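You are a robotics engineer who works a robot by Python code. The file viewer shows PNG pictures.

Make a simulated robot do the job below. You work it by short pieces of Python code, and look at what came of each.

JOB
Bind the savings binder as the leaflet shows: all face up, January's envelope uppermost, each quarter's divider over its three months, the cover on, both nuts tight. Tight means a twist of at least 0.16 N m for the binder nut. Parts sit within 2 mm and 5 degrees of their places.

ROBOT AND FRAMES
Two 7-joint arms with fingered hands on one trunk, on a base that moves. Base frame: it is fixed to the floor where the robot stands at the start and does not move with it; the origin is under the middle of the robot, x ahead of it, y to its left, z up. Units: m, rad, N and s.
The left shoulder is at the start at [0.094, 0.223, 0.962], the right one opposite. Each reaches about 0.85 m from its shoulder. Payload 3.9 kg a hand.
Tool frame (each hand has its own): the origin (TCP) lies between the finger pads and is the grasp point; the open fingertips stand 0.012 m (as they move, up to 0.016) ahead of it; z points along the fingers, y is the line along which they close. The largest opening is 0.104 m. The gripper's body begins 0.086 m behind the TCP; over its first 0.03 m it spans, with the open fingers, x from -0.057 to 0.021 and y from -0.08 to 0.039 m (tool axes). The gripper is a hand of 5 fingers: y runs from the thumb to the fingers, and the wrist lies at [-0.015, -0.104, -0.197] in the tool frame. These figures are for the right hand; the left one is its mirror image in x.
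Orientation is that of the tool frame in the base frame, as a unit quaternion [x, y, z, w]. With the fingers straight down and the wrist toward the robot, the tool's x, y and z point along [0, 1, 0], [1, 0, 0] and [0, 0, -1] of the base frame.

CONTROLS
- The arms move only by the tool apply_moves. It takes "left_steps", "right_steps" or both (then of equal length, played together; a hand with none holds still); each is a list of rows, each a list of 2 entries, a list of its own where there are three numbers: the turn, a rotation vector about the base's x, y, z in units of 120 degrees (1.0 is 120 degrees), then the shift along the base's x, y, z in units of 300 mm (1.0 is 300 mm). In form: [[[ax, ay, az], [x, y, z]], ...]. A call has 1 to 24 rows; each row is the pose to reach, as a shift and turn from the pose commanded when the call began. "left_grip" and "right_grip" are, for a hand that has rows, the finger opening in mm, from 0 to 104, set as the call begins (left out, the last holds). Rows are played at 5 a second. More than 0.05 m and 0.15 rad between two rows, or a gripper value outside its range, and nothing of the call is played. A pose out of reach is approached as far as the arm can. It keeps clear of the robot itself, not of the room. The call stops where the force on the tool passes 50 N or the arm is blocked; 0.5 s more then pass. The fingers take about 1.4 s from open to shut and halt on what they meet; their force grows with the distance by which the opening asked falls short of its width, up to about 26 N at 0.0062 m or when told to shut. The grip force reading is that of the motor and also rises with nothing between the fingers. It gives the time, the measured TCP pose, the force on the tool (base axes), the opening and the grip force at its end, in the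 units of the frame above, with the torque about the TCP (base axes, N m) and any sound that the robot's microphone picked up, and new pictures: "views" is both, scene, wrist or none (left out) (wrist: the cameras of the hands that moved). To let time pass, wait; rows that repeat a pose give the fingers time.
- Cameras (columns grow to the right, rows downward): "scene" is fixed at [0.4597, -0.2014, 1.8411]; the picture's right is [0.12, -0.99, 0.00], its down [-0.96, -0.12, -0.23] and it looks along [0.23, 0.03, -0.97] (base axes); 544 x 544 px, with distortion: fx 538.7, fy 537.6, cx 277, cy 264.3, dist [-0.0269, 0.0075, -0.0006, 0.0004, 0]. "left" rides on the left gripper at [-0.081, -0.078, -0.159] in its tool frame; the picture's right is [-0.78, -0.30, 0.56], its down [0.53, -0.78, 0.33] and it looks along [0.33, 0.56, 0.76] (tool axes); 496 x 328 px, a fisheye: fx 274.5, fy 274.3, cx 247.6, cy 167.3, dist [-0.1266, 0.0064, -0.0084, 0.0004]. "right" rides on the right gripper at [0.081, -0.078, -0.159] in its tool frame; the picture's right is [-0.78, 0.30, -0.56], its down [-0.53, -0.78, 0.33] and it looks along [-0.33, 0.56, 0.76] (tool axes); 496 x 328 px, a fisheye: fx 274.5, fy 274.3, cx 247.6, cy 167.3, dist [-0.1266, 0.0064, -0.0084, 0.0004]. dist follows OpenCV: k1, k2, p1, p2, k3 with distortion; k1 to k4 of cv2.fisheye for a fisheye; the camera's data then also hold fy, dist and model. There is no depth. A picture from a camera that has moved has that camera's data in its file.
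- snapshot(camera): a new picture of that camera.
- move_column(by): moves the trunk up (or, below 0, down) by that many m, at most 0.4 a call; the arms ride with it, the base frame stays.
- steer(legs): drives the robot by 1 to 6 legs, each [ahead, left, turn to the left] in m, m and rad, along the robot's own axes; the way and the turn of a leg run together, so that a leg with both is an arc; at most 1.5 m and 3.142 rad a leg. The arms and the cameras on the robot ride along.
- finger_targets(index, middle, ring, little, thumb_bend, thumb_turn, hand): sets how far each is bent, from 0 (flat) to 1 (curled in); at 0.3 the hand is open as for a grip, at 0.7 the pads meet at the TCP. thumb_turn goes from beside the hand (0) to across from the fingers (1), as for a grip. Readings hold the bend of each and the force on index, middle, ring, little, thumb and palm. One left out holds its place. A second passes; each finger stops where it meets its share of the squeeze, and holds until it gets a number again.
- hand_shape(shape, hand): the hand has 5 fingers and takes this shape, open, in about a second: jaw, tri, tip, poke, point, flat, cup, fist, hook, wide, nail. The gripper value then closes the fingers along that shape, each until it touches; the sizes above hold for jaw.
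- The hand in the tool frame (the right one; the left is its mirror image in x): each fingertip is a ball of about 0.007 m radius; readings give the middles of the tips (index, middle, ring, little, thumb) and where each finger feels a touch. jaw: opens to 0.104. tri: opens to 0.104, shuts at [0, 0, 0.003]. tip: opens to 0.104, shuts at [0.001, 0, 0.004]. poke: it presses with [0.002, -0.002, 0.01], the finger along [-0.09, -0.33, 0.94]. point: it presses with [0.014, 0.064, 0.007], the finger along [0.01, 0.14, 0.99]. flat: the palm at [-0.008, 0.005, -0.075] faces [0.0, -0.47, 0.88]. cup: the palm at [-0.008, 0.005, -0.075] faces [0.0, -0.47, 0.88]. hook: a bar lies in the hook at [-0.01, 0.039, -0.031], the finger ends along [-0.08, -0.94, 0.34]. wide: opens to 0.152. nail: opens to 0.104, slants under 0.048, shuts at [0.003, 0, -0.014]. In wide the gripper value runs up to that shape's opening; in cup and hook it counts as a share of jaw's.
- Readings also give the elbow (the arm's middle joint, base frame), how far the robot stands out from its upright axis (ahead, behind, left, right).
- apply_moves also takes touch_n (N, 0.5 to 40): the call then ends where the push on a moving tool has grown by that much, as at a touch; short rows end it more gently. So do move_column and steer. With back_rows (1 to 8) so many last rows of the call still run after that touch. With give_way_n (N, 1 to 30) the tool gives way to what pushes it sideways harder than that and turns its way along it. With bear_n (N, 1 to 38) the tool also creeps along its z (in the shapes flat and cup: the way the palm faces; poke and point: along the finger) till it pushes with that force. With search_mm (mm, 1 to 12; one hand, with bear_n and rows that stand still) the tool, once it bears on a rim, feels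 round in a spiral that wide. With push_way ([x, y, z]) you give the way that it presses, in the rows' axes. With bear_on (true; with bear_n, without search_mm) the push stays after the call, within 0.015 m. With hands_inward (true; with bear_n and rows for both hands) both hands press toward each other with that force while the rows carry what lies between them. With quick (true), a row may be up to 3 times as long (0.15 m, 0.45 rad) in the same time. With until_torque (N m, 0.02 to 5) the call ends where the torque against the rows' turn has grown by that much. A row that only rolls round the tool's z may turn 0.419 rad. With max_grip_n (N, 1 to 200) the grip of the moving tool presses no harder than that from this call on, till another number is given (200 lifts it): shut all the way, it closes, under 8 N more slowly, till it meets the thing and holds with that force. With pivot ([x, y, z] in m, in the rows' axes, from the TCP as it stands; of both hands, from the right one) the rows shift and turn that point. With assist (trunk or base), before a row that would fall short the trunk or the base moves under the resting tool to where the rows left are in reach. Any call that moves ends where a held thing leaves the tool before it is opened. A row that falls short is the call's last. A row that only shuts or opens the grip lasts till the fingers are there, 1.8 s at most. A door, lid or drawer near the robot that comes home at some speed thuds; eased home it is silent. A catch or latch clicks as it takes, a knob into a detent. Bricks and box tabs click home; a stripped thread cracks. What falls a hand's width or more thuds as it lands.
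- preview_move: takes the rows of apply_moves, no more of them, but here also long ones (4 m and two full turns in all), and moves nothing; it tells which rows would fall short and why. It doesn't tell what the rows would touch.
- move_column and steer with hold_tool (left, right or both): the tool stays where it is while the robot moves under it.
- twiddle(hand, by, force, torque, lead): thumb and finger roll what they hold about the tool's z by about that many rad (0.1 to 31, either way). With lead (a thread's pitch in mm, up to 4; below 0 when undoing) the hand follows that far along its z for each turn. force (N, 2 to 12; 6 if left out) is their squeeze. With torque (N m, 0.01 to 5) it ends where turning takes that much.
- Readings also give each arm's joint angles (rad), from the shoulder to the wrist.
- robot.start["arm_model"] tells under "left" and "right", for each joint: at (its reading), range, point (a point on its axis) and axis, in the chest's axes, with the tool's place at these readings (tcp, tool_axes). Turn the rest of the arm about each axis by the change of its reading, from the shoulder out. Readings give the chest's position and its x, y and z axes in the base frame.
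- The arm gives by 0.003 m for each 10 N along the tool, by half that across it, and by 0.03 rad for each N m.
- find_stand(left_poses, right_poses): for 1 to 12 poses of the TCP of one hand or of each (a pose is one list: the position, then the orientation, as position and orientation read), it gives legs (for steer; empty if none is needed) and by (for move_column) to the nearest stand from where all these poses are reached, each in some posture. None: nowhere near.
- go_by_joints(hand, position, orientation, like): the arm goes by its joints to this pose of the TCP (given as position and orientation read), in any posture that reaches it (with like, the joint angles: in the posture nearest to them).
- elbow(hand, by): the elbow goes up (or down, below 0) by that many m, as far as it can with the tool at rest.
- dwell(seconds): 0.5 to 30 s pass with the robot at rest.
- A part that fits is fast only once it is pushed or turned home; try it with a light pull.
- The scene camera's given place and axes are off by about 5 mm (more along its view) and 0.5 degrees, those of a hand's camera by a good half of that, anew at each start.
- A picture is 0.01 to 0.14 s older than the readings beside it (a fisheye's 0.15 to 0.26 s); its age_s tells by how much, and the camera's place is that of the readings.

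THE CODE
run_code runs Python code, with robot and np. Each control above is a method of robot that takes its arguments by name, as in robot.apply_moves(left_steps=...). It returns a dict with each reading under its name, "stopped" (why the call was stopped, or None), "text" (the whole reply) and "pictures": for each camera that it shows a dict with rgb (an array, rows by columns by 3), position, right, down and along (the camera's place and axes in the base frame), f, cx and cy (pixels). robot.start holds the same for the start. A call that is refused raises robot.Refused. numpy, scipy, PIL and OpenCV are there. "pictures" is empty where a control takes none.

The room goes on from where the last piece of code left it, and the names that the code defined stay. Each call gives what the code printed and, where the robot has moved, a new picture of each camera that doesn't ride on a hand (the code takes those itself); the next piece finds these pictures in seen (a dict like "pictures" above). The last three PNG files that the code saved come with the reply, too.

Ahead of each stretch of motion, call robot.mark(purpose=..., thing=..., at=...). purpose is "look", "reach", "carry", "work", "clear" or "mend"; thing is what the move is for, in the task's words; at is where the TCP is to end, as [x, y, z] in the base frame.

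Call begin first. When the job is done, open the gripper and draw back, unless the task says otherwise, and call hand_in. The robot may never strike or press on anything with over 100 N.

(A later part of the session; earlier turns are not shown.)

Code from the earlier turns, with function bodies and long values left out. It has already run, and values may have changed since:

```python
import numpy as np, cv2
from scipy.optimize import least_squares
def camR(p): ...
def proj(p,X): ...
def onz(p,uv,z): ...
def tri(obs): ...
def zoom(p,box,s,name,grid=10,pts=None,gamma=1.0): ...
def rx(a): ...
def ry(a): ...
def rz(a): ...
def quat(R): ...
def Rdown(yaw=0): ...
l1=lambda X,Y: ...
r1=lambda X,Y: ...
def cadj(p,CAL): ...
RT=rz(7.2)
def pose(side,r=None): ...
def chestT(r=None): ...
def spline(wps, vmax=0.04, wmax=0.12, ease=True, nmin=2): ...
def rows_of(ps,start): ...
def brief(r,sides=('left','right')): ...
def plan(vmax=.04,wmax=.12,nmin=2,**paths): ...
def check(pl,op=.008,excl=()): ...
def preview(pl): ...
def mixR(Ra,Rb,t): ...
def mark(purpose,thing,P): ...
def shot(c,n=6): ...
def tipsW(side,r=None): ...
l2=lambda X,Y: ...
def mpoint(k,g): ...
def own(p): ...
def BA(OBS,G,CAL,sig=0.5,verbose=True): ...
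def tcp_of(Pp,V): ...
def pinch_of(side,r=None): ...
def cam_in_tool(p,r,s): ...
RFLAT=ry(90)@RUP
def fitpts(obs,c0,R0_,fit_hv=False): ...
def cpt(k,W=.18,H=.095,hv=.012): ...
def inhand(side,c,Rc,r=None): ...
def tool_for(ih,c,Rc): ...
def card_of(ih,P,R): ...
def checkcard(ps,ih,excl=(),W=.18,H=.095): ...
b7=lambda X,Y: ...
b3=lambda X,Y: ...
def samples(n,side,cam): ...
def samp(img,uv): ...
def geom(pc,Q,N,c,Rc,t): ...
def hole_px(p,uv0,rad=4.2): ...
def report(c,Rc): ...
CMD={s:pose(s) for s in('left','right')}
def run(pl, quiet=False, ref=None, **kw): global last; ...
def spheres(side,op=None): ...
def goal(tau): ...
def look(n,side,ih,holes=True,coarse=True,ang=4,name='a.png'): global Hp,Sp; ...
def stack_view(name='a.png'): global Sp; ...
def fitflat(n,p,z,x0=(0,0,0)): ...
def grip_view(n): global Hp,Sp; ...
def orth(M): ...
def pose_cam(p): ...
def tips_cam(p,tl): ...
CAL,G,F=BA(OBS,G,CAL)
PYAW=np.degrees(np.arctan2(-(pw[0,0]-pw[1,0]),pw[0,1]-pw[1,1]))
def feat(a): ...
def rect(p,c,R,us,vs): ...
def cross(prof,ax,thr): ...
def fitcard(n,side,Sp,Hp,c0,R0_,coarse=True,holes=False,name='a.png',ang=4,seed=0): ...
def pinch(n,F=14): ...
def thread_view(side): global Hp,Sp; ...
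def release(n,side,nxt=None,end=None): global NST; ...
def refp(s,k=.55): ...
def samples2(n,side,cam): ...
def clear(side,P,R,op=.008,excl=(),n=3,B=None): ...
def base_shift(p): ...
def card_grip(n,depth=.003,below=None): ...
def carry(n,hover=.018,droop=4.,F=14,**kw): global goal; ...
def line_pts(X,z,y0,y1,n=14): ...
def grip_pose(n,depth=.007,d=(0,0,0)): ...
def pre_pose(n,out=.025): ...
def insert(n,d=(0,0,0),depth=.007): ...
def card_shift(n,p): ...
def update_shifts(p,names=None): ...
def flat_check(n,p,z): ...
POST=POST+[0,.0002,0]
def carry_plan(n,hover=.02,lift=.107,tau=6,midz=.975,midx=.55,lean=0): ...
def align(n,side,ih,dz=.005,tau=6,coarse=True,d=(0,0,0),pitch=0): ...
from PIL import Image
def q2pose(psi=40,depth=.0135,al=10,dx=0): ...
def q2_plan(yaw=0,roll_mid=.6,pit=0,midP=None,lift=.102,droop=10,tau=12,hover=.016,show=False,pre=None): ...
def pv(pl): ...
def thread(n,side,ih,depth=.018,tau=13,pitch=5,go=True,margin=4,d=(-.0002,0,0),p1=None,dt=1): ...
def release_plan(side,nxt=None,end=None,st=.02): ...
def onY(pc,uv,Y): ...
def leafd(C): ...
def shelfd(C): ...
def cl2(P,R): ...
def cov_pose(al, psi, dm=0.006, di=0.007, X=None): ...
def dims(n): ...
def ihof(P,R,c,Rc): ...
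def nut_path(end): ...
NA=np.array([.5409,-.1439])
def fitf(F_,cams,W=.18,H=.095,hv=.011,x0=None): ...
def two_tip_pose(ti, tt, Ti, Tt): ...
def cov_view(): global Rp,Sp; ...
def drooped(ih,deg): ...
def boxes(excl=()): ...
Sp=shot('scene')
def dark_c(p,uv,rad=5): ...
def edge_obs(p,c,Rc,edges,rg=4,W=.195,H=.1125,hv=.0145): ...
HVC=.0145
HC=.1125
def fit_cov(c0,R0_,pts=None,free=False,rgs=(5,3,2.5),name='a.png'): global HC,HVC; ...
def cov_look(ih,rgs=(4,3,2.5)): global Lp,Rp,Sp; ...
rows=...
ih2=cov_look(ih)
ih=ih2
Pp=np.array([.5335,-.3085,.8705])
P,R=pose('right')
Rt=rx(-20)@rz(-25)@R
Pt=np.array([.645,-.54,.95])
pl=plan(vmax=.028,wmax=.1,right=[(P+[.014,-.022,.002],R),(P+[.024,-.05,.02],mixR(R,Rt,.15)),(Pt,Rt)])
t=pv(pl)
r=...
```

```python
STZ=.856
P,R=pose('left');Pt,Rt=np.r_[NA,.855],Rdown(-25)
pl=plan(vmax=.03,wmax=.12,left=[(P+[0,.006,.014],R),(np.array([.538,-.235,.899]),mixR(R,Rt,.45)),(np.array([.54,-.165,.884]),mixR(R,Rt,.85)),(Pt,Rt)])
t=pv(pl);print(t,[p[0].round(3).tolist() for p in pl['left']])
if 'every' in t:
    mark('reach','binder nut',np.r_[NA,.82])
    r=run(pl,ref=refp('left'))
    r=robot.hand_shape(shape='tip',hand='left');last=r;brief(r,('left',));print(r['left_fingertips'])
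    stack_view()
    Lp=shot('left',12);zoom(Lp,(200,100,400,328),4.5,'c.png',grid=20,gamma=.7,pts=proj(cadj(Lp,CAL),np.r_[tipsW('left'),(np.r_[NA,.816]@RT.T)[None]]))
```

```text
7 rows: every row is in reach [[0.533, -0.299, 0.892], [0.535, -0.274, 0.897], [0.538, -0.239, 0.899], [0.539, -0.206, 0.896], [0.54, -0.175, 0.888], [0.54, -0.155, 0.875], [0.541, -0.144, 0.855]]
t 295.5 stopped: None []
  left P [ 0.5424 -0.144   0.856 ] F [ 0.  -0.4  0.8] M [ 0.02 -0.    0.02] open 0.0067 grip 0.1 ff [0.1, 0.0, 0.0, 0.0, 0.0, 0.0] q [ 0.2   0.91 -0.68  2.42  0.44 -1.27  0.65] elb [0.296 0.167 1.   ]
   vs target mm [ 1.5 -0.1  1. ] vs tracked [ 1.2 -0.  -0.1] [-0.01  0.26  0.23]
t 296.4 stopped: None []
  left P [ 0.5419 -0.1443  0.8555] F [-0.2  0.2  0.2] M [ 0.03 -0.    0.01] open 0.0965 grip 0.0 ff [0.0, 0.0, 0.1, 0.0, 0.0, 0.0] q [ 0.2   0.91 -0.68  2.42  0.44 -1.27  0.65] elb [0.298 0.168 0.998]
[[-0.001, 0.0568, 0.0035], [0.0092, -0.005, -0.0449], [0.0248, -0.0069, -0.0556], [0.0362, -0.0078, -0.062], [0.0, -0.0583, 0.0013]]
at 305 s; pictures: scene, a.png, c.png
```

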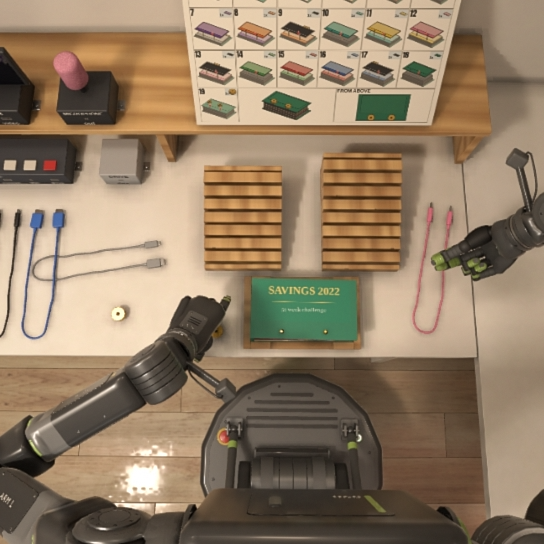

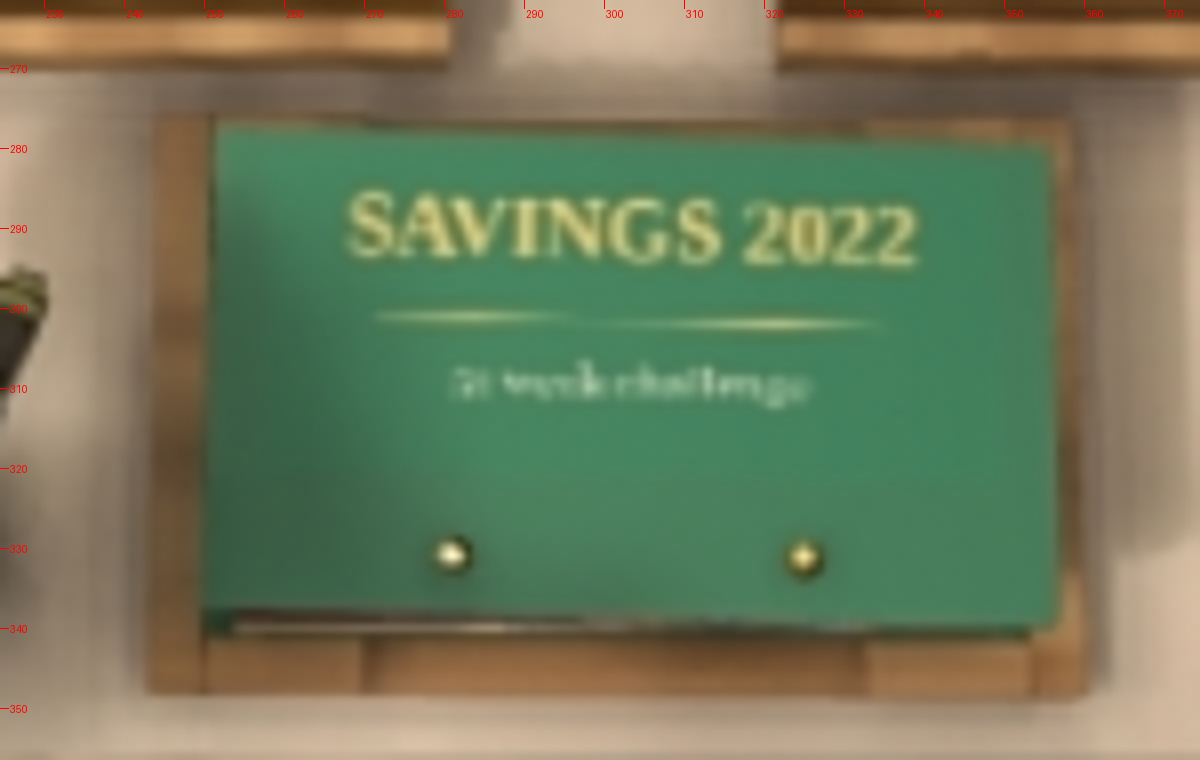

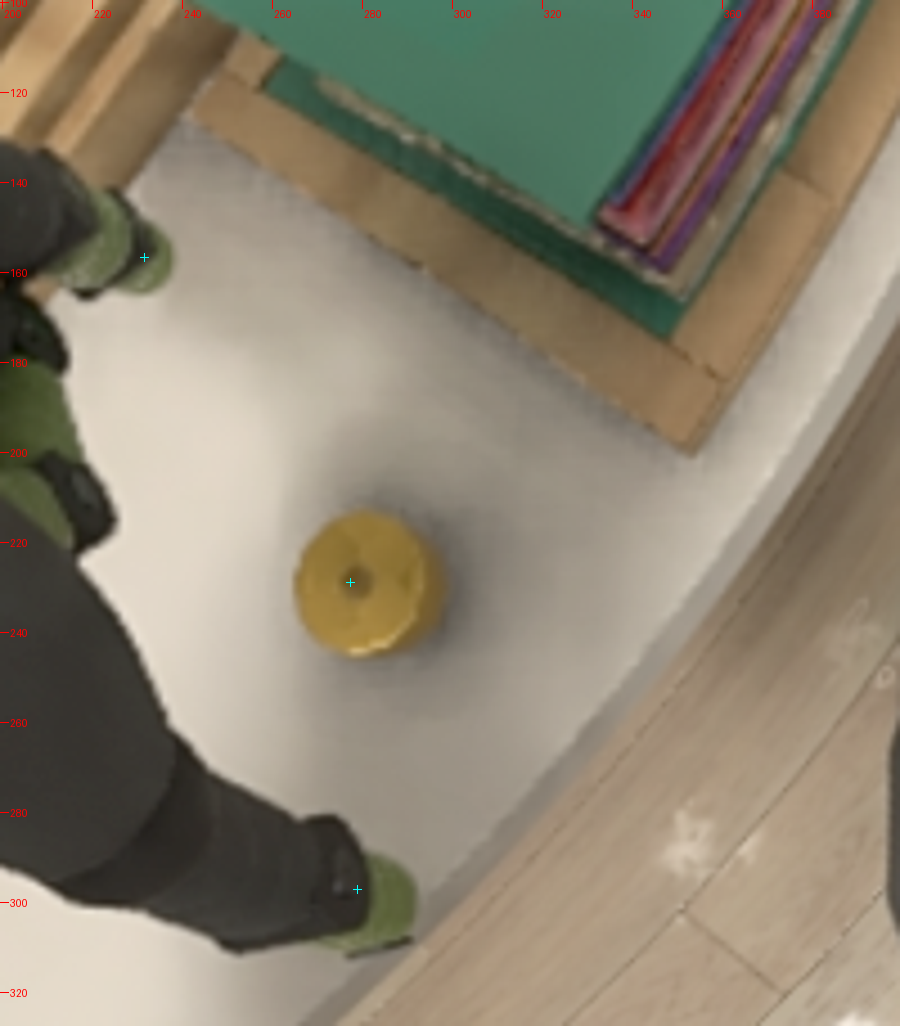

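```python
last=robot.snapshot(camera='left') if False else last
def cov_flat(p,z=.856):
    x=np.zeros(3)
    for rg in (3,2.2):
        un=lambda x:(np.r_[POST[:2]+x[:2],z],rz(PYAW+x[2])@RFLAT)
        pc,Q,N,m,nn=edge_obs(p,*un(x),{'t':(-.09,.09),'b':(-.085,.09),'l':(.0,.09),'r':(-.008,.09)},rg,H=HC,hv=HVC)
        f=lambda x:((geom(pc,Q,N,*un(x[:3]),.003*np.ones(len(Q)))[0]-m)*nn).sum(1)+x[3]
        s_=least_squares(f,np.r_[x,0],loss='soft_l1',f_scale=.3,x_scale=[.001,.001,1,1]);x=s_.x[:3]
    c,R=un(x);print('cover hole line off mm',(x[:2]*1000).round(1),'centre off',((c+R@[0,HC/2-HVC,0]-POST-rz(PYAW)@RFLAT@[0,HC/2-HVC,0])[:2]*1000).round(1),'yaw',x[2].round(2),'bloom',s_.x[3].round(2))
cov_flat(Sp);print(PYAW)
zoom(Lp,(258,206,305,252),18,'a.png',grid=5,gamma=.9)
X,e=tri([(cadj(Sp,CAL),(215.3,330.3)),(cadj(Lp,CAL),(278.6,229.0))]);print((RT.T@X).round(4),e)
for z in (.805,.813,.817): print(z,proj(cadj(Lp,CAL),(np.r_[NA,z]@RT.T)[None]).round(1))
print(pose_cam(Lp)[0]-pose('left')[0])
```

```text
cover hole line off mm [-0.3 -0.6] centre off [-0.3 -1.4] yaw -1.06 bloom -0.14
0.01563204227723554
[ 0.5412 -0.1438  0.8137] [array([ 0.1, -0.1]), array([-0.1,  0.2])]
0.805 [[283.5 230.8]]
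0.813 [[279.1 229.5]]
0.817 [[276.8 228.8]]
[-0.00031037  0.00125599 -0.00176526]
at 305 s; pictures: a.png
```

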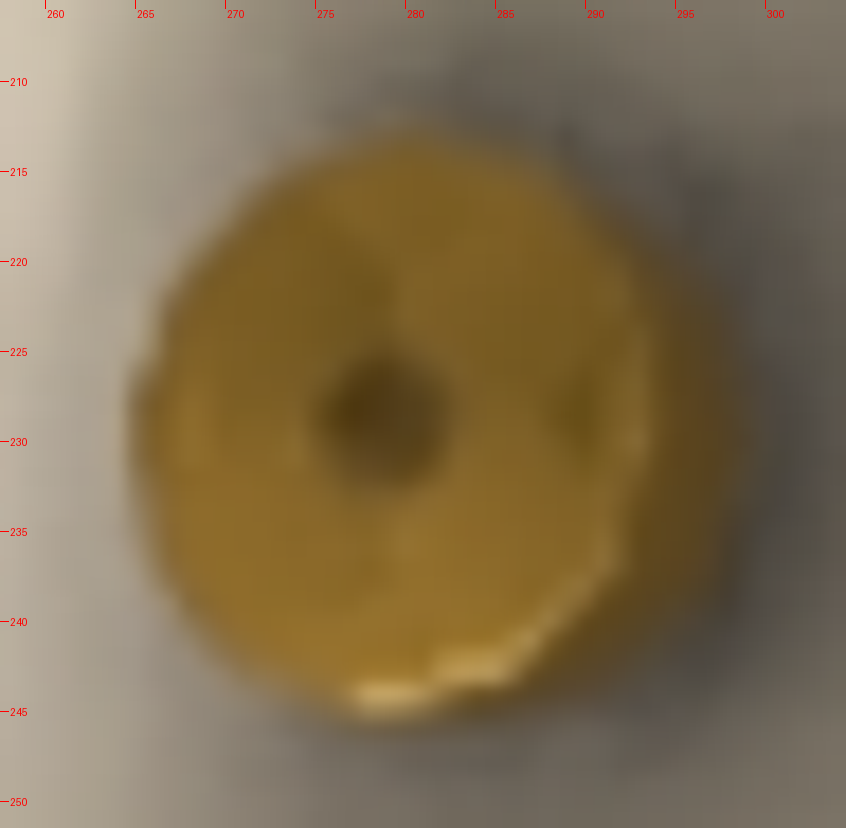

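```python
NA=np.array([.5411,-.1438]);Rt=Rdown(-25)
off=.5*(pose_cam(Lp)[0]-pose('left')[0]);tg=np.r_[NA-off[:2],0]
r=run(plan(vmax=.008,left=[(tg+[0,0,.84],Rt),(tg+[0,0,.8225],Rt)]),ref=refp('left'),left_grip=38);print(r['left_fingertips'])
Lp=shot('left',6);zoom(Lp,(200,160,340,300),6,'b.png',grid=20,gamma=.8,pts=proj(cadj(Lp,CAL),np.r_[tipsW('left')[[0,4]],(np.r_[NA,.8145]@RT.T)[None]]))
print((tipsW('left')@RT).round(4)[[0,4]],pose_cam(Lp)[0]-pose('left')[0],(RT.T@np.ravel(onz(cadj(Lp,CAL),dark_c(Lp,proj(cadj(Lp,CAL),(np.r_[NA,.8145]@RT.T)[None])[0],7),.8142))).round(4))
```

```text
t 308.1 stopped: None []
  left P [ 0.5424 -0.1464  0.8234] F [-0.5 -0.7  0.4] M [-0.01 -0.02 -0.02] open 0.0395 grip 0.0 ff [0.0, 0.0, 0.1, 0.1, 0.0, 0.1] q [ 0.14  0.89 -0.72  2.35  0.36 -1.18  0.63] elb [0.288 0.165 0.992]
   vs target mm [ 1.2 -2.   0.9] vs tracked [ 1.  -2.1 -0.5] [ 0.16 -0.05 -0.1 ]
[[0.0003, 0.0263, 0.0039], [0.0089, -0.0037, -0.0478], [0.0248, -0.0069, -0.0556], [0.0362, -0.0078, -0.062], [-0.0003, -0.0259, 0.0033]]
[[ 0.5663 -0.1574  0.8196]
 [ 0.5189 -0.1356  0.82  ]] [-0.00017959  0.00173971  0.00025767] [ 0.541  -0.1438  0.8142]
at 308 s; pictures: scene, b.png
```

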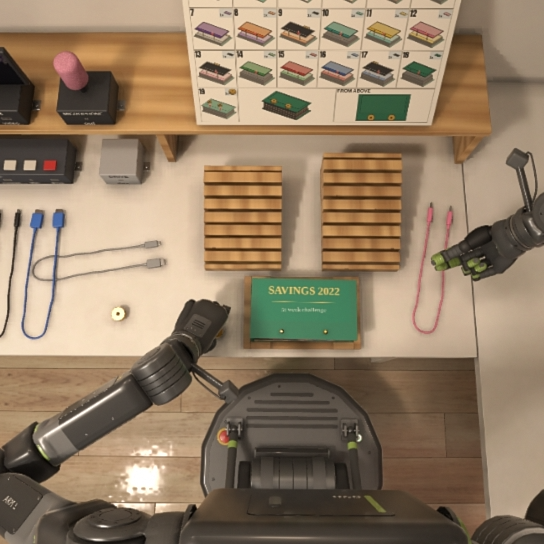

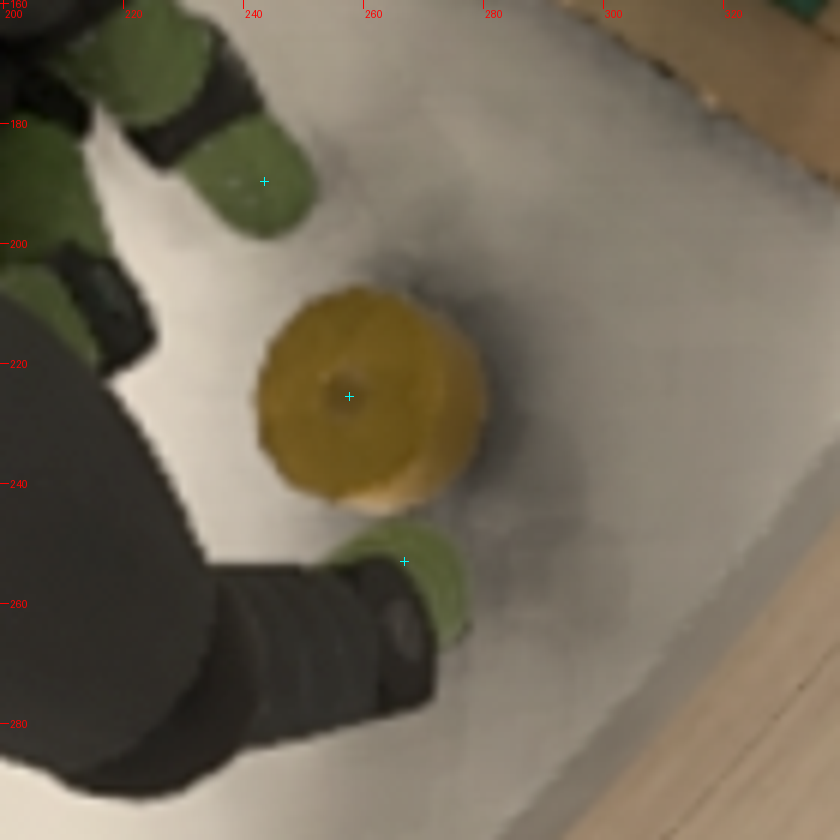

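```python
P,R=pose('left');tg=P+[-.0012,.0012,0];tg[2]=0
r=run({'left':[(tg+[0,0,z],Rt) for z in (.8205,.818,.816,.8145,.813,.8115)]},touch_n=2.5)
print((tipsW('left')@RT).round(4)[[0,4]],r['left_touch'])
Lp=shot('left',6);zoom(Lp,(200,160,340,300),6,'b.png',grid=20,gamma=.8,pts=proj(cadj(Lp,CAL),np.r_[tipsW('left')[[0,4]],(np.r_[NA,.8145]@RT.T)[None]]));print(pose_cam(Lp)[0].round(4))
```

```text
t 310.2 stopped: stopped in row 6 (left hand): the force on the tool changed by as much as was asked; the commanded pose now lies on the row's line, as far along as the tool got []
  left P [ 0.5416 -0.1446  0.8121] F [ 0.3 -0.8  2.1] M [-0.01 -0.01  0.02] open 0.0389 grip 0.0 ff [0.9, 0.0, 0.1, 0.0, 0.0, 0.0] q [ 0.12  0.88 -0.72  2.33  0.34 -1.15  0.63] elb [0.283 0.16  0.991]
   vs target mm [0.4 0.6 0.6] vs tracked [0. 0. 0.] [0. 0. 0.]
[[ 0.565  -0.155   0.8072]
 [ 0.5169 -0.1332  0.8096]] [[-0.0018, 0.0274, 0.0121], None, None, None, None]
[ 0.5395 -0.1445  0.8131]
at 310 s; pictures: scene, b.png
```

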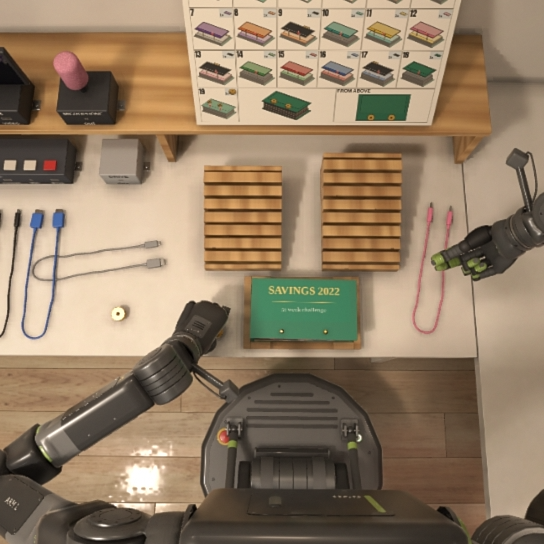

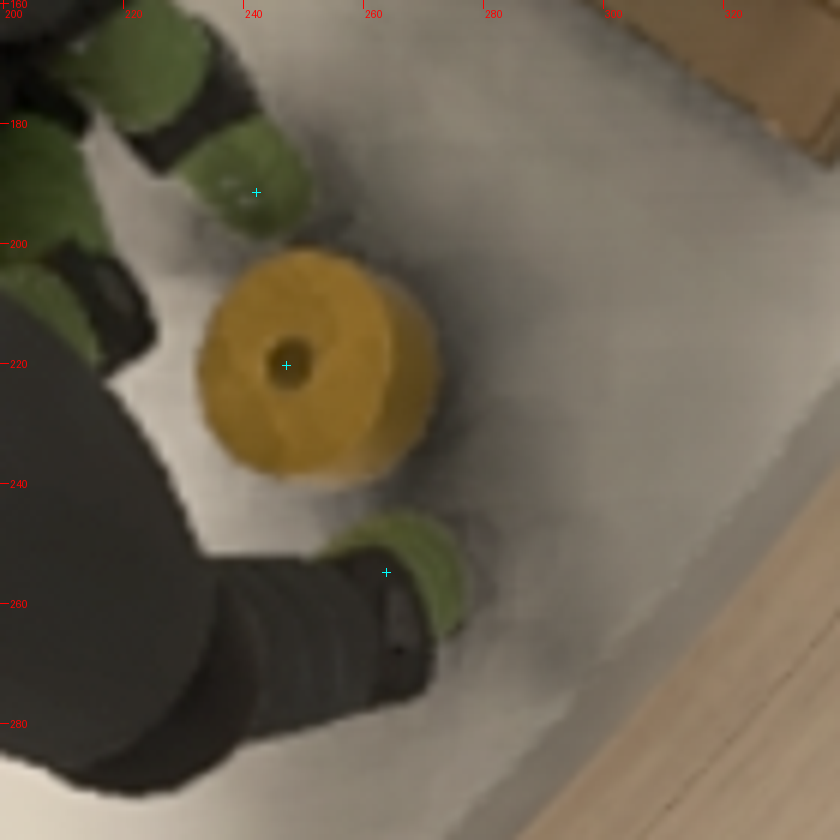

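```python
P,R=pose('left')
r=run({'left':[(P,R)]},left_grip=0,max_grip_n=8);print(r['left_fingertips'][0],r['left_fingertips'][4],r['left_touch'])
Lp=shot('left',6);zoom(Lp,(200,160,340,300),6,'b.png',grid=20,gamma=.8,pts=proj(cadj(Lp,CAL),np.r_[tipsW('left')[[0,4]],(np.r_[NA,.8145]@RT.T)[None]]));print(pose_cam(Lp)[0].round(4))
```

```text
t 311.1 stopped: None []
  left P [ 0.5418 -0.1443  0.8126] F [ 0.4 -1.1  3.2] M [-0.03 -0.06  0.01] open 0.0218 grip 2.4 ff [3.3, 0.0, 0.0, 0.1, 1.0, 0.0] q [ 0.12  0.88 -0.72  2.33  0.34 -1.15  0.63] elb [0.276 0.163 0.986]
   vs target mm [0.1 0.3 0.5] vs tracked [0.1 0.3 0.5] [ 0.06 -0.1  -0.  ]
[0.0006, 0.0193, 0.0042] [-0.0003, -0.0185, 0.0021] [[-0.0021, 0.0201, 0.0108], None, None, None, [0.001, -0.0109, 0.0031]]
[ 0.5397 -0.1443  0.8136]
at 311 s; pictures: scene, b.png
```

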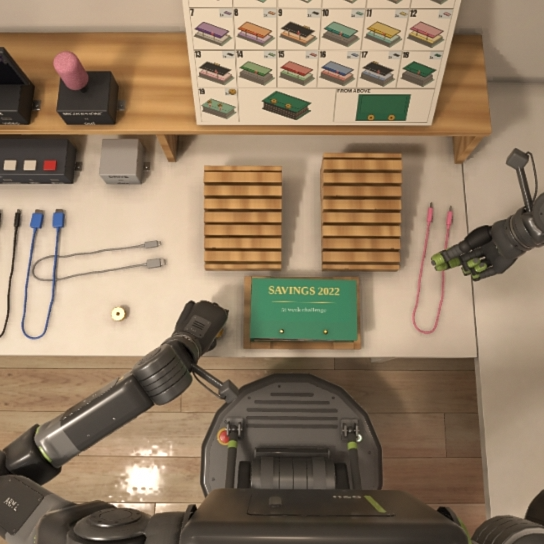

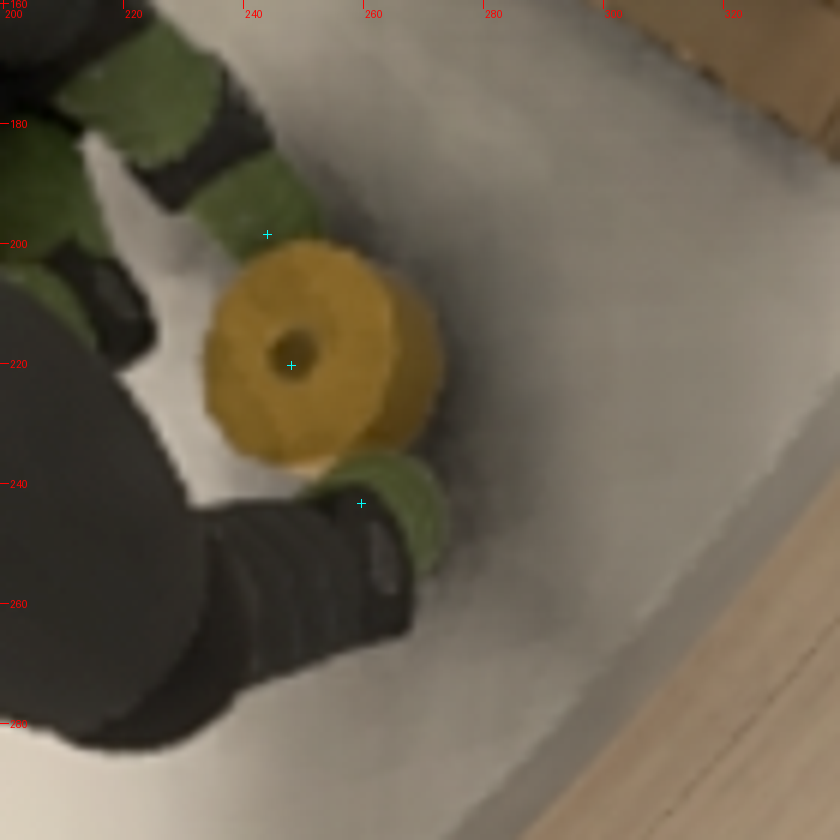

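```python
P,R=pose('left')
r=run({'left':[(P+[0,0,.0008],R),(P+[0,0,.001],R),(P+[0,0,.001],R)]},left_grip=0,max_grip_n=9);print(r['left_fingertips'][0],r['left_fingertips'][4],r['left_touch'])
Lp=shot('left',6);zoom(Lp,(200,160,340,300),6,'b.png',grid=20,gamma=.8,pts=proj(cadj(Lp,CAL),np.r_[tipsW('left')[[0,4]],(np.r_[NA,.8145]@RT.T)[None]]));print(pose_cam(Lp)[0].round(4))
```

```text
t 312.3 stopped: None []
  left P [ 0.541  -0.1442  0.8136] F [-1.1  0.1 -0.1] M [-0.03  0.01 -0.01] open 0.0213 grip 9.3 ff [8.7, 0.0, 0.1, 0.0, 8.6, 0.1] q [ 0.12  0.88 -0.72  2.33  0.34 -1.16  0.63] elb [0.284 0.163 0.99 ]
   vs target mm [-0.8  0.1  0. ] vs tracked [-0.7  0.4  0.5] [ 0.16 -0.04 -0.  ]
[0.0006, 0.0181, 0.005] [-0.0004, -0.0168, 0.0034] [[-0.0005, 0.0147, 0.0037], None, None, None, [0.0008, -0.0124, 0.003]]
[ 0.5387 -0.1429  0.8135]
at 312 s; pictures: scene, b.png
```

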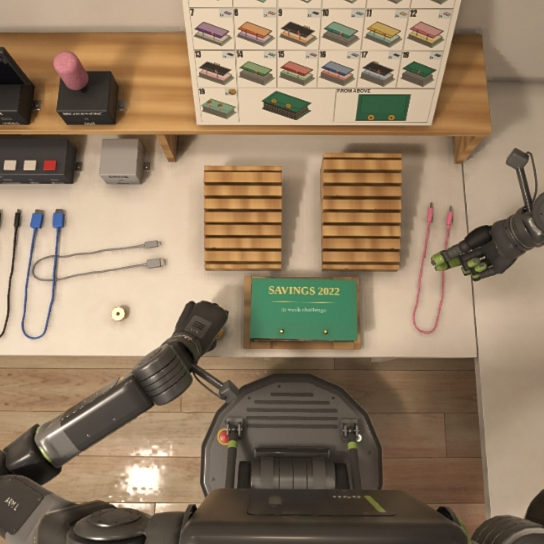

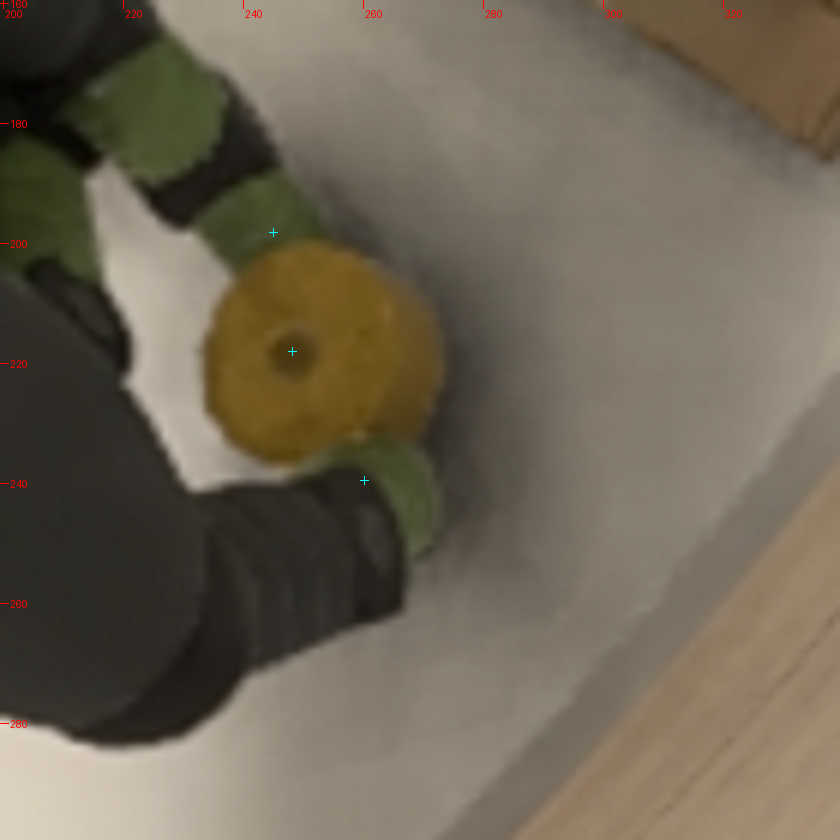

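```python
def nut_c(p,uv,rad=6):
    g=p['rgb'].astype(float)[...,0];u,v=int(round(uv[0])),int(round(uv[1]))
    for _ in range(2):
        a=g[v-rad:v+rad+1,u-rad:u+rad+1];Y_,X_=np.mgrid[-rad:rad+1,-rad:rad+1];rr=np.hypot(X_,Y_);bg=np.median(a[(rr>rad-1.2)&(rr<rad+.5)]);dep=bg-np.percentile(a[rr<rad-1],8)
        w=np.clip(bg-a-.3*dep,0,.4*dep)*(rr<rad);c=np.array([u+(w*X_).sum()/w.sum(),v+(w*Y_).sum()/w.sum()]);u,v=int(round(c[0])),int(round(c[1]))
    return c
uv0=nut_c(Lp,(248.3,218.3));plc=cadj(Lp,CAL);Xn=np.ravel(onz(plc,uv0,.8142));NC=camR(plc)@(Xn-plc['position']);print(uv0,RT.T@Xn,NC)
Pc_,Rc_=pose_cam(Lp);print('nut top in tool',Rc_.T@(RT.T@Xn-Pc_))
PR=POST-[0,.04,0];PL=POST+[0,.04,0]
P,R=pose('left');Rt=Rdown(-35);Pt=np.r_[PR[:2],.901]
pl=plan(vmax=.026,wmax=.1,left=[(P+[0,0,.03],R),(np.array([.541,-.17,.885]),mixR(R,Rt,.1)),(np.array([.538,-.25,.906]),mixR(R,Rt,.55)),(Pt,Rt)])
pl['left']=[(P+[0,0,.006],R),(P+[0,0,.015],R)]+[p for p in pl['left'] if p[0][2]>P[2]+.02]
t=pv(pl);print(t,[p[0].round(3).tolist() for p in pl['left']])
def nut_view(post,name='b.png'):
    global Lp
    Lp=shot('left',8);plc=cadj(Lp,CAL);uv=nut_c(Lp,proj(plc,(plc['position']+camR(plc).T@NC)[None])[0]);Xn=RT.T@(plc['position']+camR(plc).T@NC)
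    print('hole px',uv.round(2),'moved',(uv-uv0).round(2),'nut top - post tip mm',((Xn-post)*1000).round(1),'cam-read',((pose_cam(Lp)[0]-pose('left')[0])*1000).round(1))
    zoom(Lp,(210,170,320,280),9,name,grid=10,gamma=.8,pts=proj(plc,np.array([post,Xn,post-[0,0,.01]])@RT.T));return Xn
if 'every' in t:
    mark('carry','binder nut',np.r_[PR[:2],.875])
    r=run(pl);print(r['left_fingertips'][0],r['left_fingertips'][4]);Xn=nut_view(PR)
```

```text
[248.37392692 218.75362862] [ 0.54086013 -0.14340926  0.8142    ] [0.00051221 0.03514526 0.18433778]
nut top in tool [ 0.00045357  0.00214087 -0.00071234]
12 rows: every row is in reach [[0.541, -0.144, 0.82], [0.541, -0.144, 0.829], [0.541, -0.146, 0.852], [0.541, -0.159, 0.875], [0.541, -0.177, 0.889], [0.54, -0.203, 0.899], [0.539, -0.232, 0.905], [0.538, -0.26, 0.906], [0.537, -0.286, 0.906], [0.536, -0.31, 0.905], [0.536, -0.331, 0.903], [0.535, -0.349, 0.901]]
t 315.3 stopped: None []
  left P [ 0.5339 -0.3485  0.9004] F [ 0.6  0.9 -0.4] M [-0.01  0.   -0.01] open 0.0214 grip 9.4 ff [8.5, 0.1, 0.0, 0.0, 8.5, 0.1] q [ 0.55  0.23 -1.05  2.26  0.25 -1.71  0.65] elb [ 0.413 -0.025  0.93 ]
   vs target mm [-1.1  0.2 -0.6] vs tracked [-1.8  0.6 -0.1] [-0.12 -0.32  0.06]
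[0.0006, 0.0181, 0.005] [-0.0004, -0.0168, 0.0034]
hole px [248.55 218.51] moved [ 0.17 -0.25] nut top - post tip mm [ 0.3 -1.1 34.1] cam-read [-0.6 -0.5 -1. ]
at 315 s; pictures: scene, b.png
```

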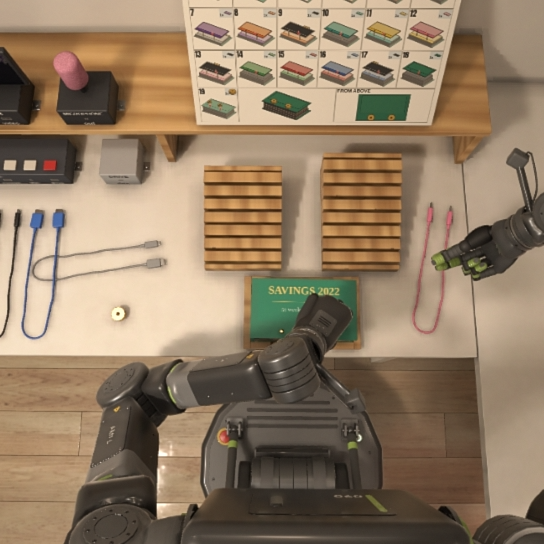

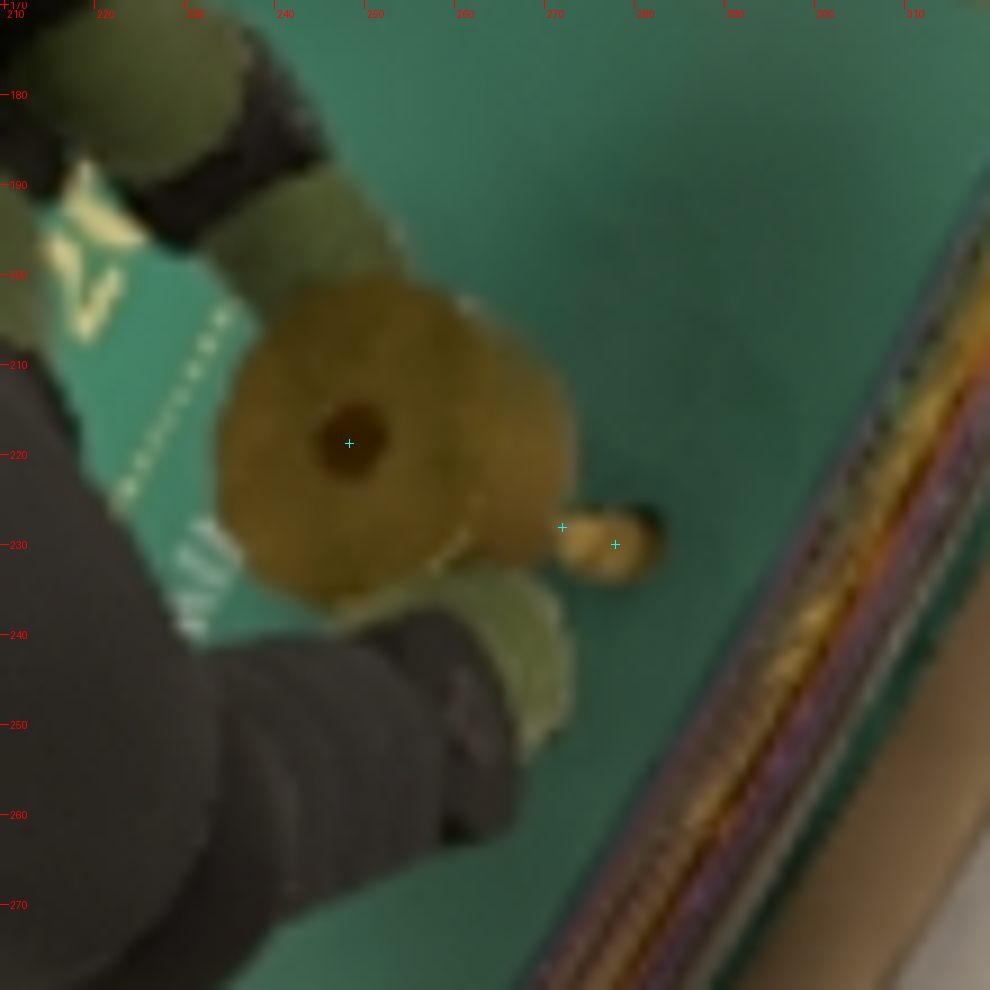

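```python
P,R=pose('left');d=(PR-Xn);d[2]=0
Rt=Rdown(-35);tg=P+d
r=run({'left':[(np.r_[tg[:2],z],Rt) for z in (.894,.886,.8805)]},ref=refp('left',.5));Xn=nut_view(PR)
```

```text
t 317.0 stopped: None []
  left P [ 0.5334 -0.3471  0.8801] F [-0.2 -1.  -0.1] M [ 0.02 -0.    0.03] open 0.0214 grip 8.6 ff [8.5, 0.1, 0.0, 0.0, 8.5, 0.1] q [ 0.52  0.27 -1.08  2.23  0.24 -1.65  0.66] elb [ 0.407 -0.012  0.928]
   vs target mm [-0.3  0.3 -0.4] vs tracked [-1.6  0.6 -1.4] [-0.26 -0.    0.12]
hole px [248.62 218.49] moved [ 0.24 -0.26] nut top - post tip mm [-0.   1.3 15.3] cam-read [-0.4  0.5  0.5]
at 317 s; pictures: scene, b.png
```

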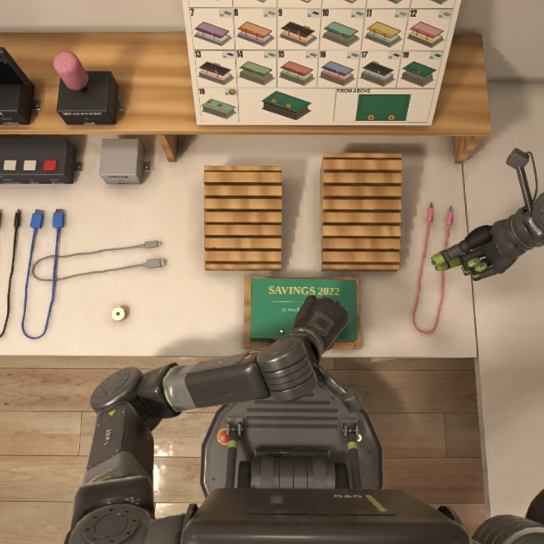

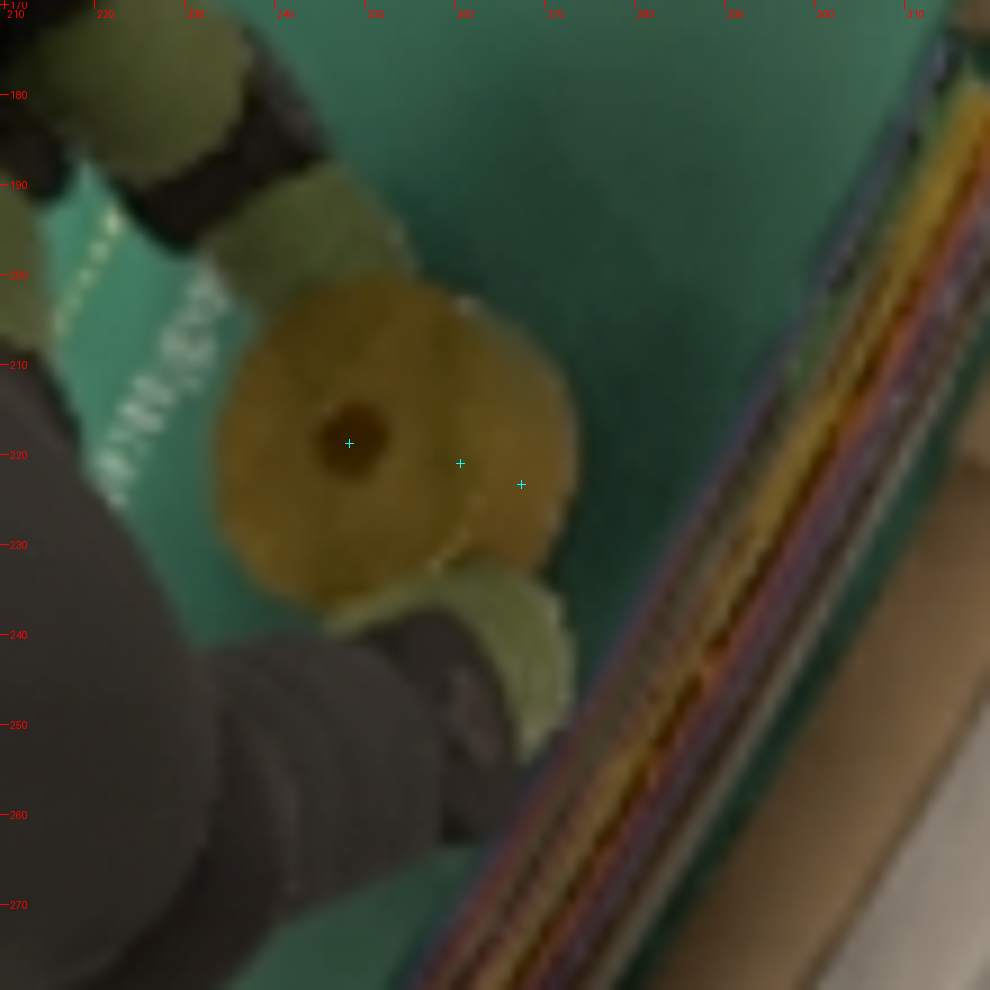

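```python
P,R=pose('left');tg=P+[0,-.0007,0]
mark('work','binder nut',np.r_[PR[:2],.866])
r=run({'left':[(np.r_[tg[:2],z],R) for z in (.878,.876,.8745,.873,.8715,.870,.8685,.867)]},touch_n=3);print(r['left_touch']);Xn=nut_view(PR)
```

```text
t 319.2 stopped: stopped in row 8 (left hand): the force on the tool changed by as much as was asked; the commanded pose now lies on the row's line, as far along as the tool got []
  left P [ 0.5353 -0.3466  0.8724] F [-0.8 -0.9  2.1] M [-0.02 -0.02  0.01] open 0.0219 grip 9.2 ff [8.6, 0.1, 0.0, 0.0, 8.8, 0.0] q [ 0.52  0.28 -1.08  2.22  0.23 -1.62  0.66] elb [ 0.402 -0.015  0.93 ]
   vs target mm [1.9 1.2 5.4] vs tracked [0. 0. 0.] [0. 0. 0.]
[[-0.0005, 0.0138, 0.0037], None, None, None, [-0.0002, -0.0116, 0.0039]]
hole px [248.96 218.71] moved [ 0.58 -0.04] nut top - post tip mm [1.6 0.6 7.4] cam-read [-0.7 -0.7  0.2]
at 319 s; pictures: scene, b.png
```

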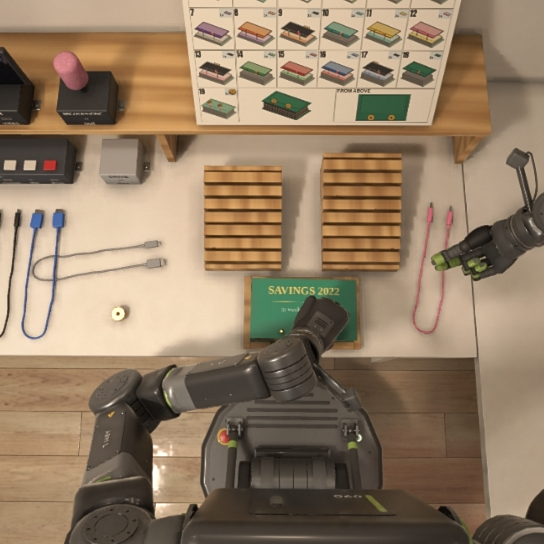

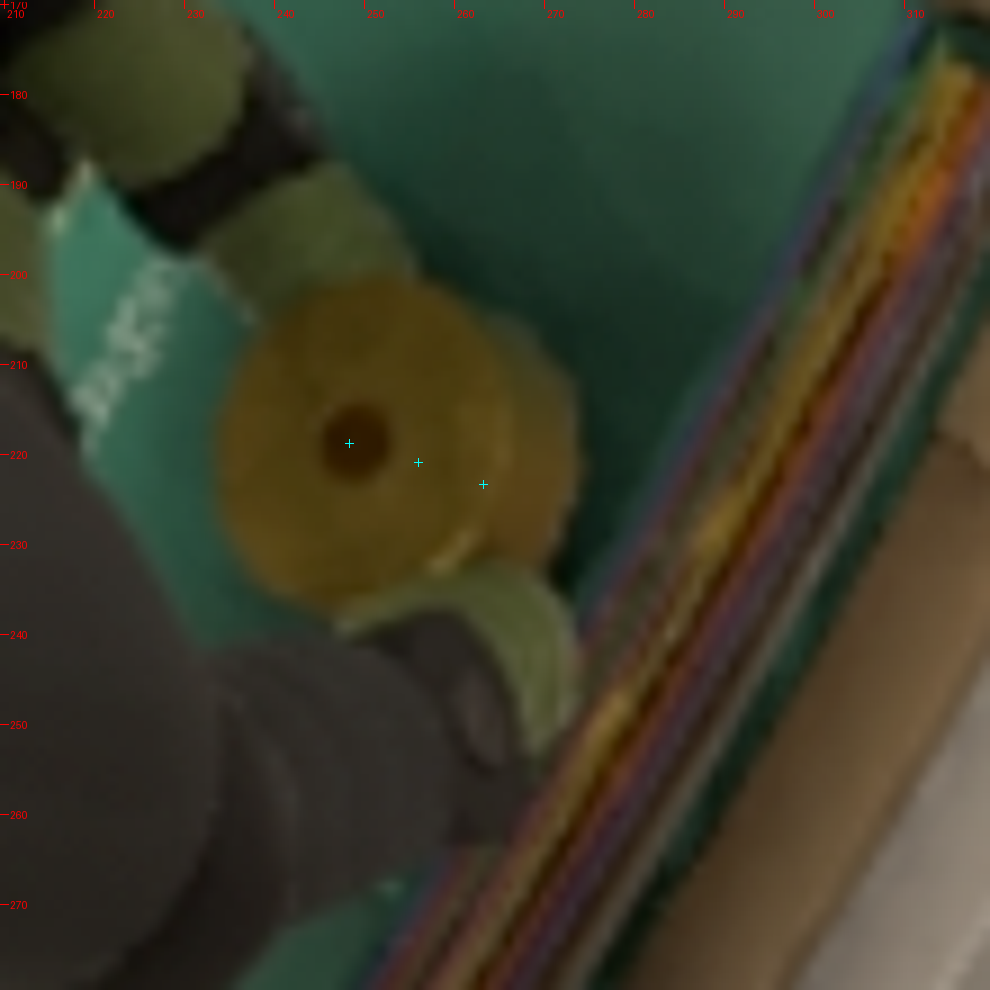

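```python
P,R=pose('left')
r=robot.apply_moves(left_steps=[[[0,0,0],[0,0,0]]]*2,bear_n=4,search_mm=3);last=r;CMD['left']=pose('left');brief(r,('left',))
print([l for l in r['text'].split('\n') if not l.startswith(('left_','right_','chest','stands'))]);print((pose('left')[0]-P)*1000,r['left_touch']);Xn=nut_view(PR)
```

```text
t 336.3 stopped: None []
  left P [ 0.5357 -0.3481  0.872 ] F [-1.6  1.2  2.1] M [0.   0.   0.04] open 0.0228 grip 9.1 ff [7.8, 0.1, 0.0, 0.0, 9.5, 0.0] q [ 0.5   0.27 -1.07  2.21  0.22 -1.62  0.65] elb [ 0.4   -0.015  0.923]
['time_s: 336.3', "left joints allow a turn about the tool's z of: [4.189, -0.698]", 'the left tool went since the first touch: [0.0014, -0.0004, -0.0008]', 'trunk travel left (down, up): [-0.319, 0.072]', 'robot x, y, heading: [0.2595, -0.2733, 0.117]']
[ 0.41980229 -1.46416052 -0.4       ] [[-0.0008, 0.0126, 0.0043], None, None, None, [-0.0001, -0.0119, 0.0028]]
hole px [248.94 218.84] moved [0.57 0.09] nut top - post tip mm [1.9 1.1 7.1] cam-read [-0.7  1.3  0.4]
at 336 s; pictures: scene, b.png
```

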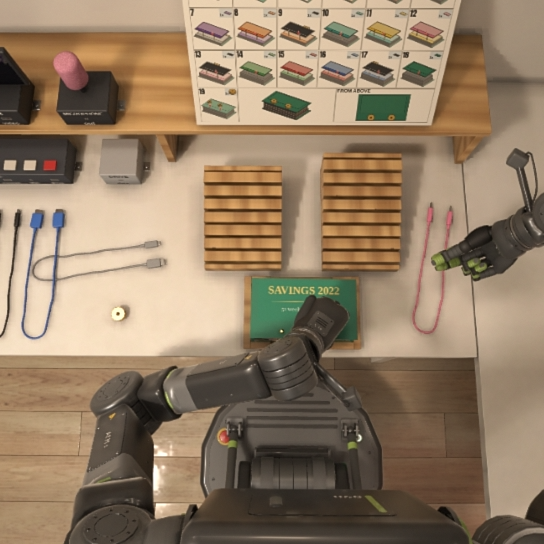

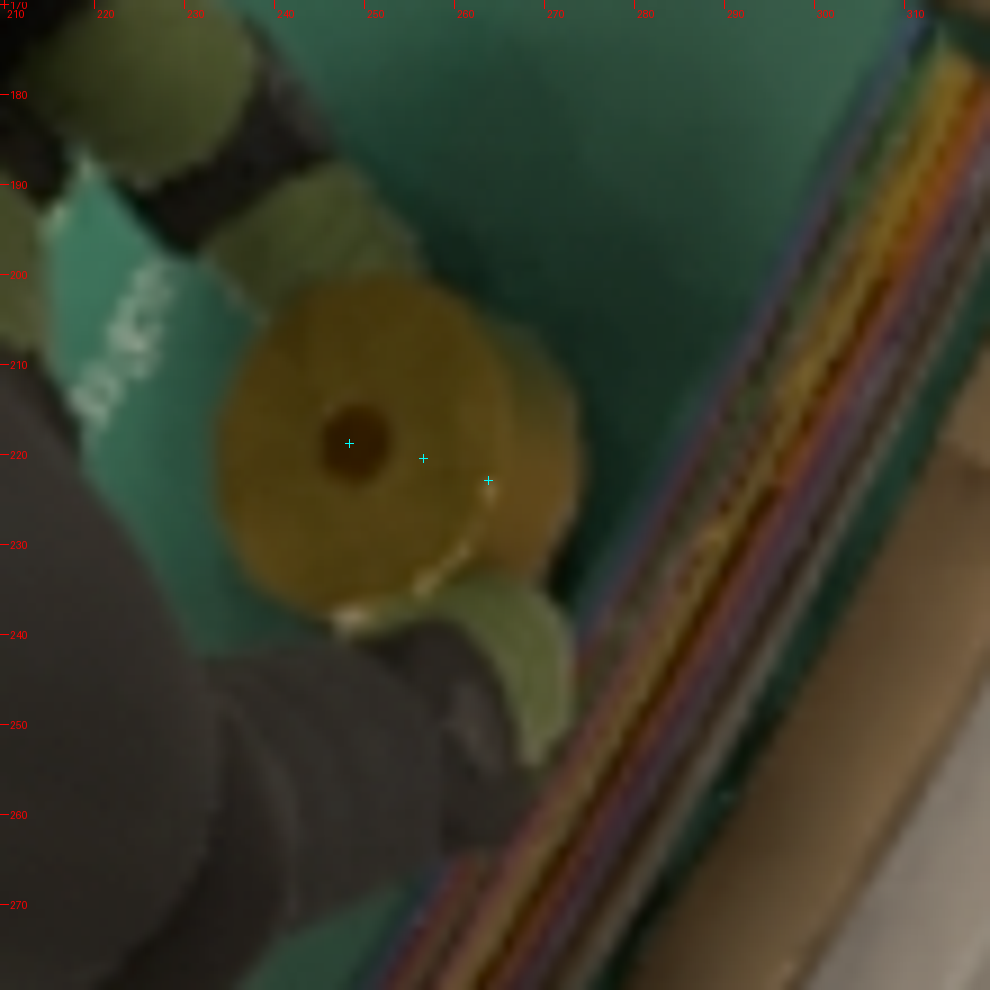

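```python
print(r['text'][-900:])
Rp=shot('right',16);prc=cadj(Rp,CAL);uv=proj(prc,np.array([PR,PR-[0,0,.01],PL,PL-[0,0,.01]])@RT.T);print(uv,RT.T@prc['position'])
u,v=uv[0].astype(int)
i1=zoom(Rp,(max(0,u-45),v-40,max(0,u-45)+90,v+40),9,None,grid=10,gamma=.7,pts=uv);i2=zoom(Rp,(0,0,496,328),1.4,None,grid=50)
im=Image.new('RGB',(1510,720));im.paste(i1,(0,0));im.paste(i2,(812,0));im.save('a.png')
```

```text
]
right_mean force: [0.02, -0.01, 0.07]
right_torque: [0.02, -0.03, -0.02]
right_opening: 0.0094
right_grip_force: 0.1
right_shape: tri
right_bend: [0.67, 0.67, 0.95, 0.96, 0.66, 1.0]
right_finger forces: [0.1, 0.0, 0.0, 0.0, 0.1, 0.0]
right_fingertips: [[0.0084, 0.0109, 0.0032], [-0.0084, 0.0104, 0.0041], [-0.0252, -0.0068, -0.0551], [-0.0375, -0.0089, -0.0619], [0.0002, -0.0113, 0.0036]]
right_joint angles: [1.525, 1.049, -1.714, 1.599, 2.026, -1.311, 1.67]
right_elbow: [0.5117, -0.7456, 1.1887]
left joints allow a turn about the tool's z of: [4.189, -0.698]
the left tool went since the first touch: [0.0014, -0.0004, -0.0008]
trunk travel left (down, up): [-0.319, 0.072]
robot x, y, heading: [0.2595, -0.2733, 0.117]
stands out: [0.512, 0.356, 0.366, 0.567]
chest position: [0.2367, -0.2804, 1.205]
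chest axes: [[0.9928, 0.1179, -0.0205], [-0.1179, 0.993, 0.0014], [0.0205, 0.001, 0.9998]]
[[176.71140976 263.71209725]
 [177.79802268 258.67010442]
 [144.6388794  272.60733084]
 [145.86477673 268.15025191]] [ 0.76043012 -0.61736243  1.0899394 ]
at 336 s; pictures: a.png
```

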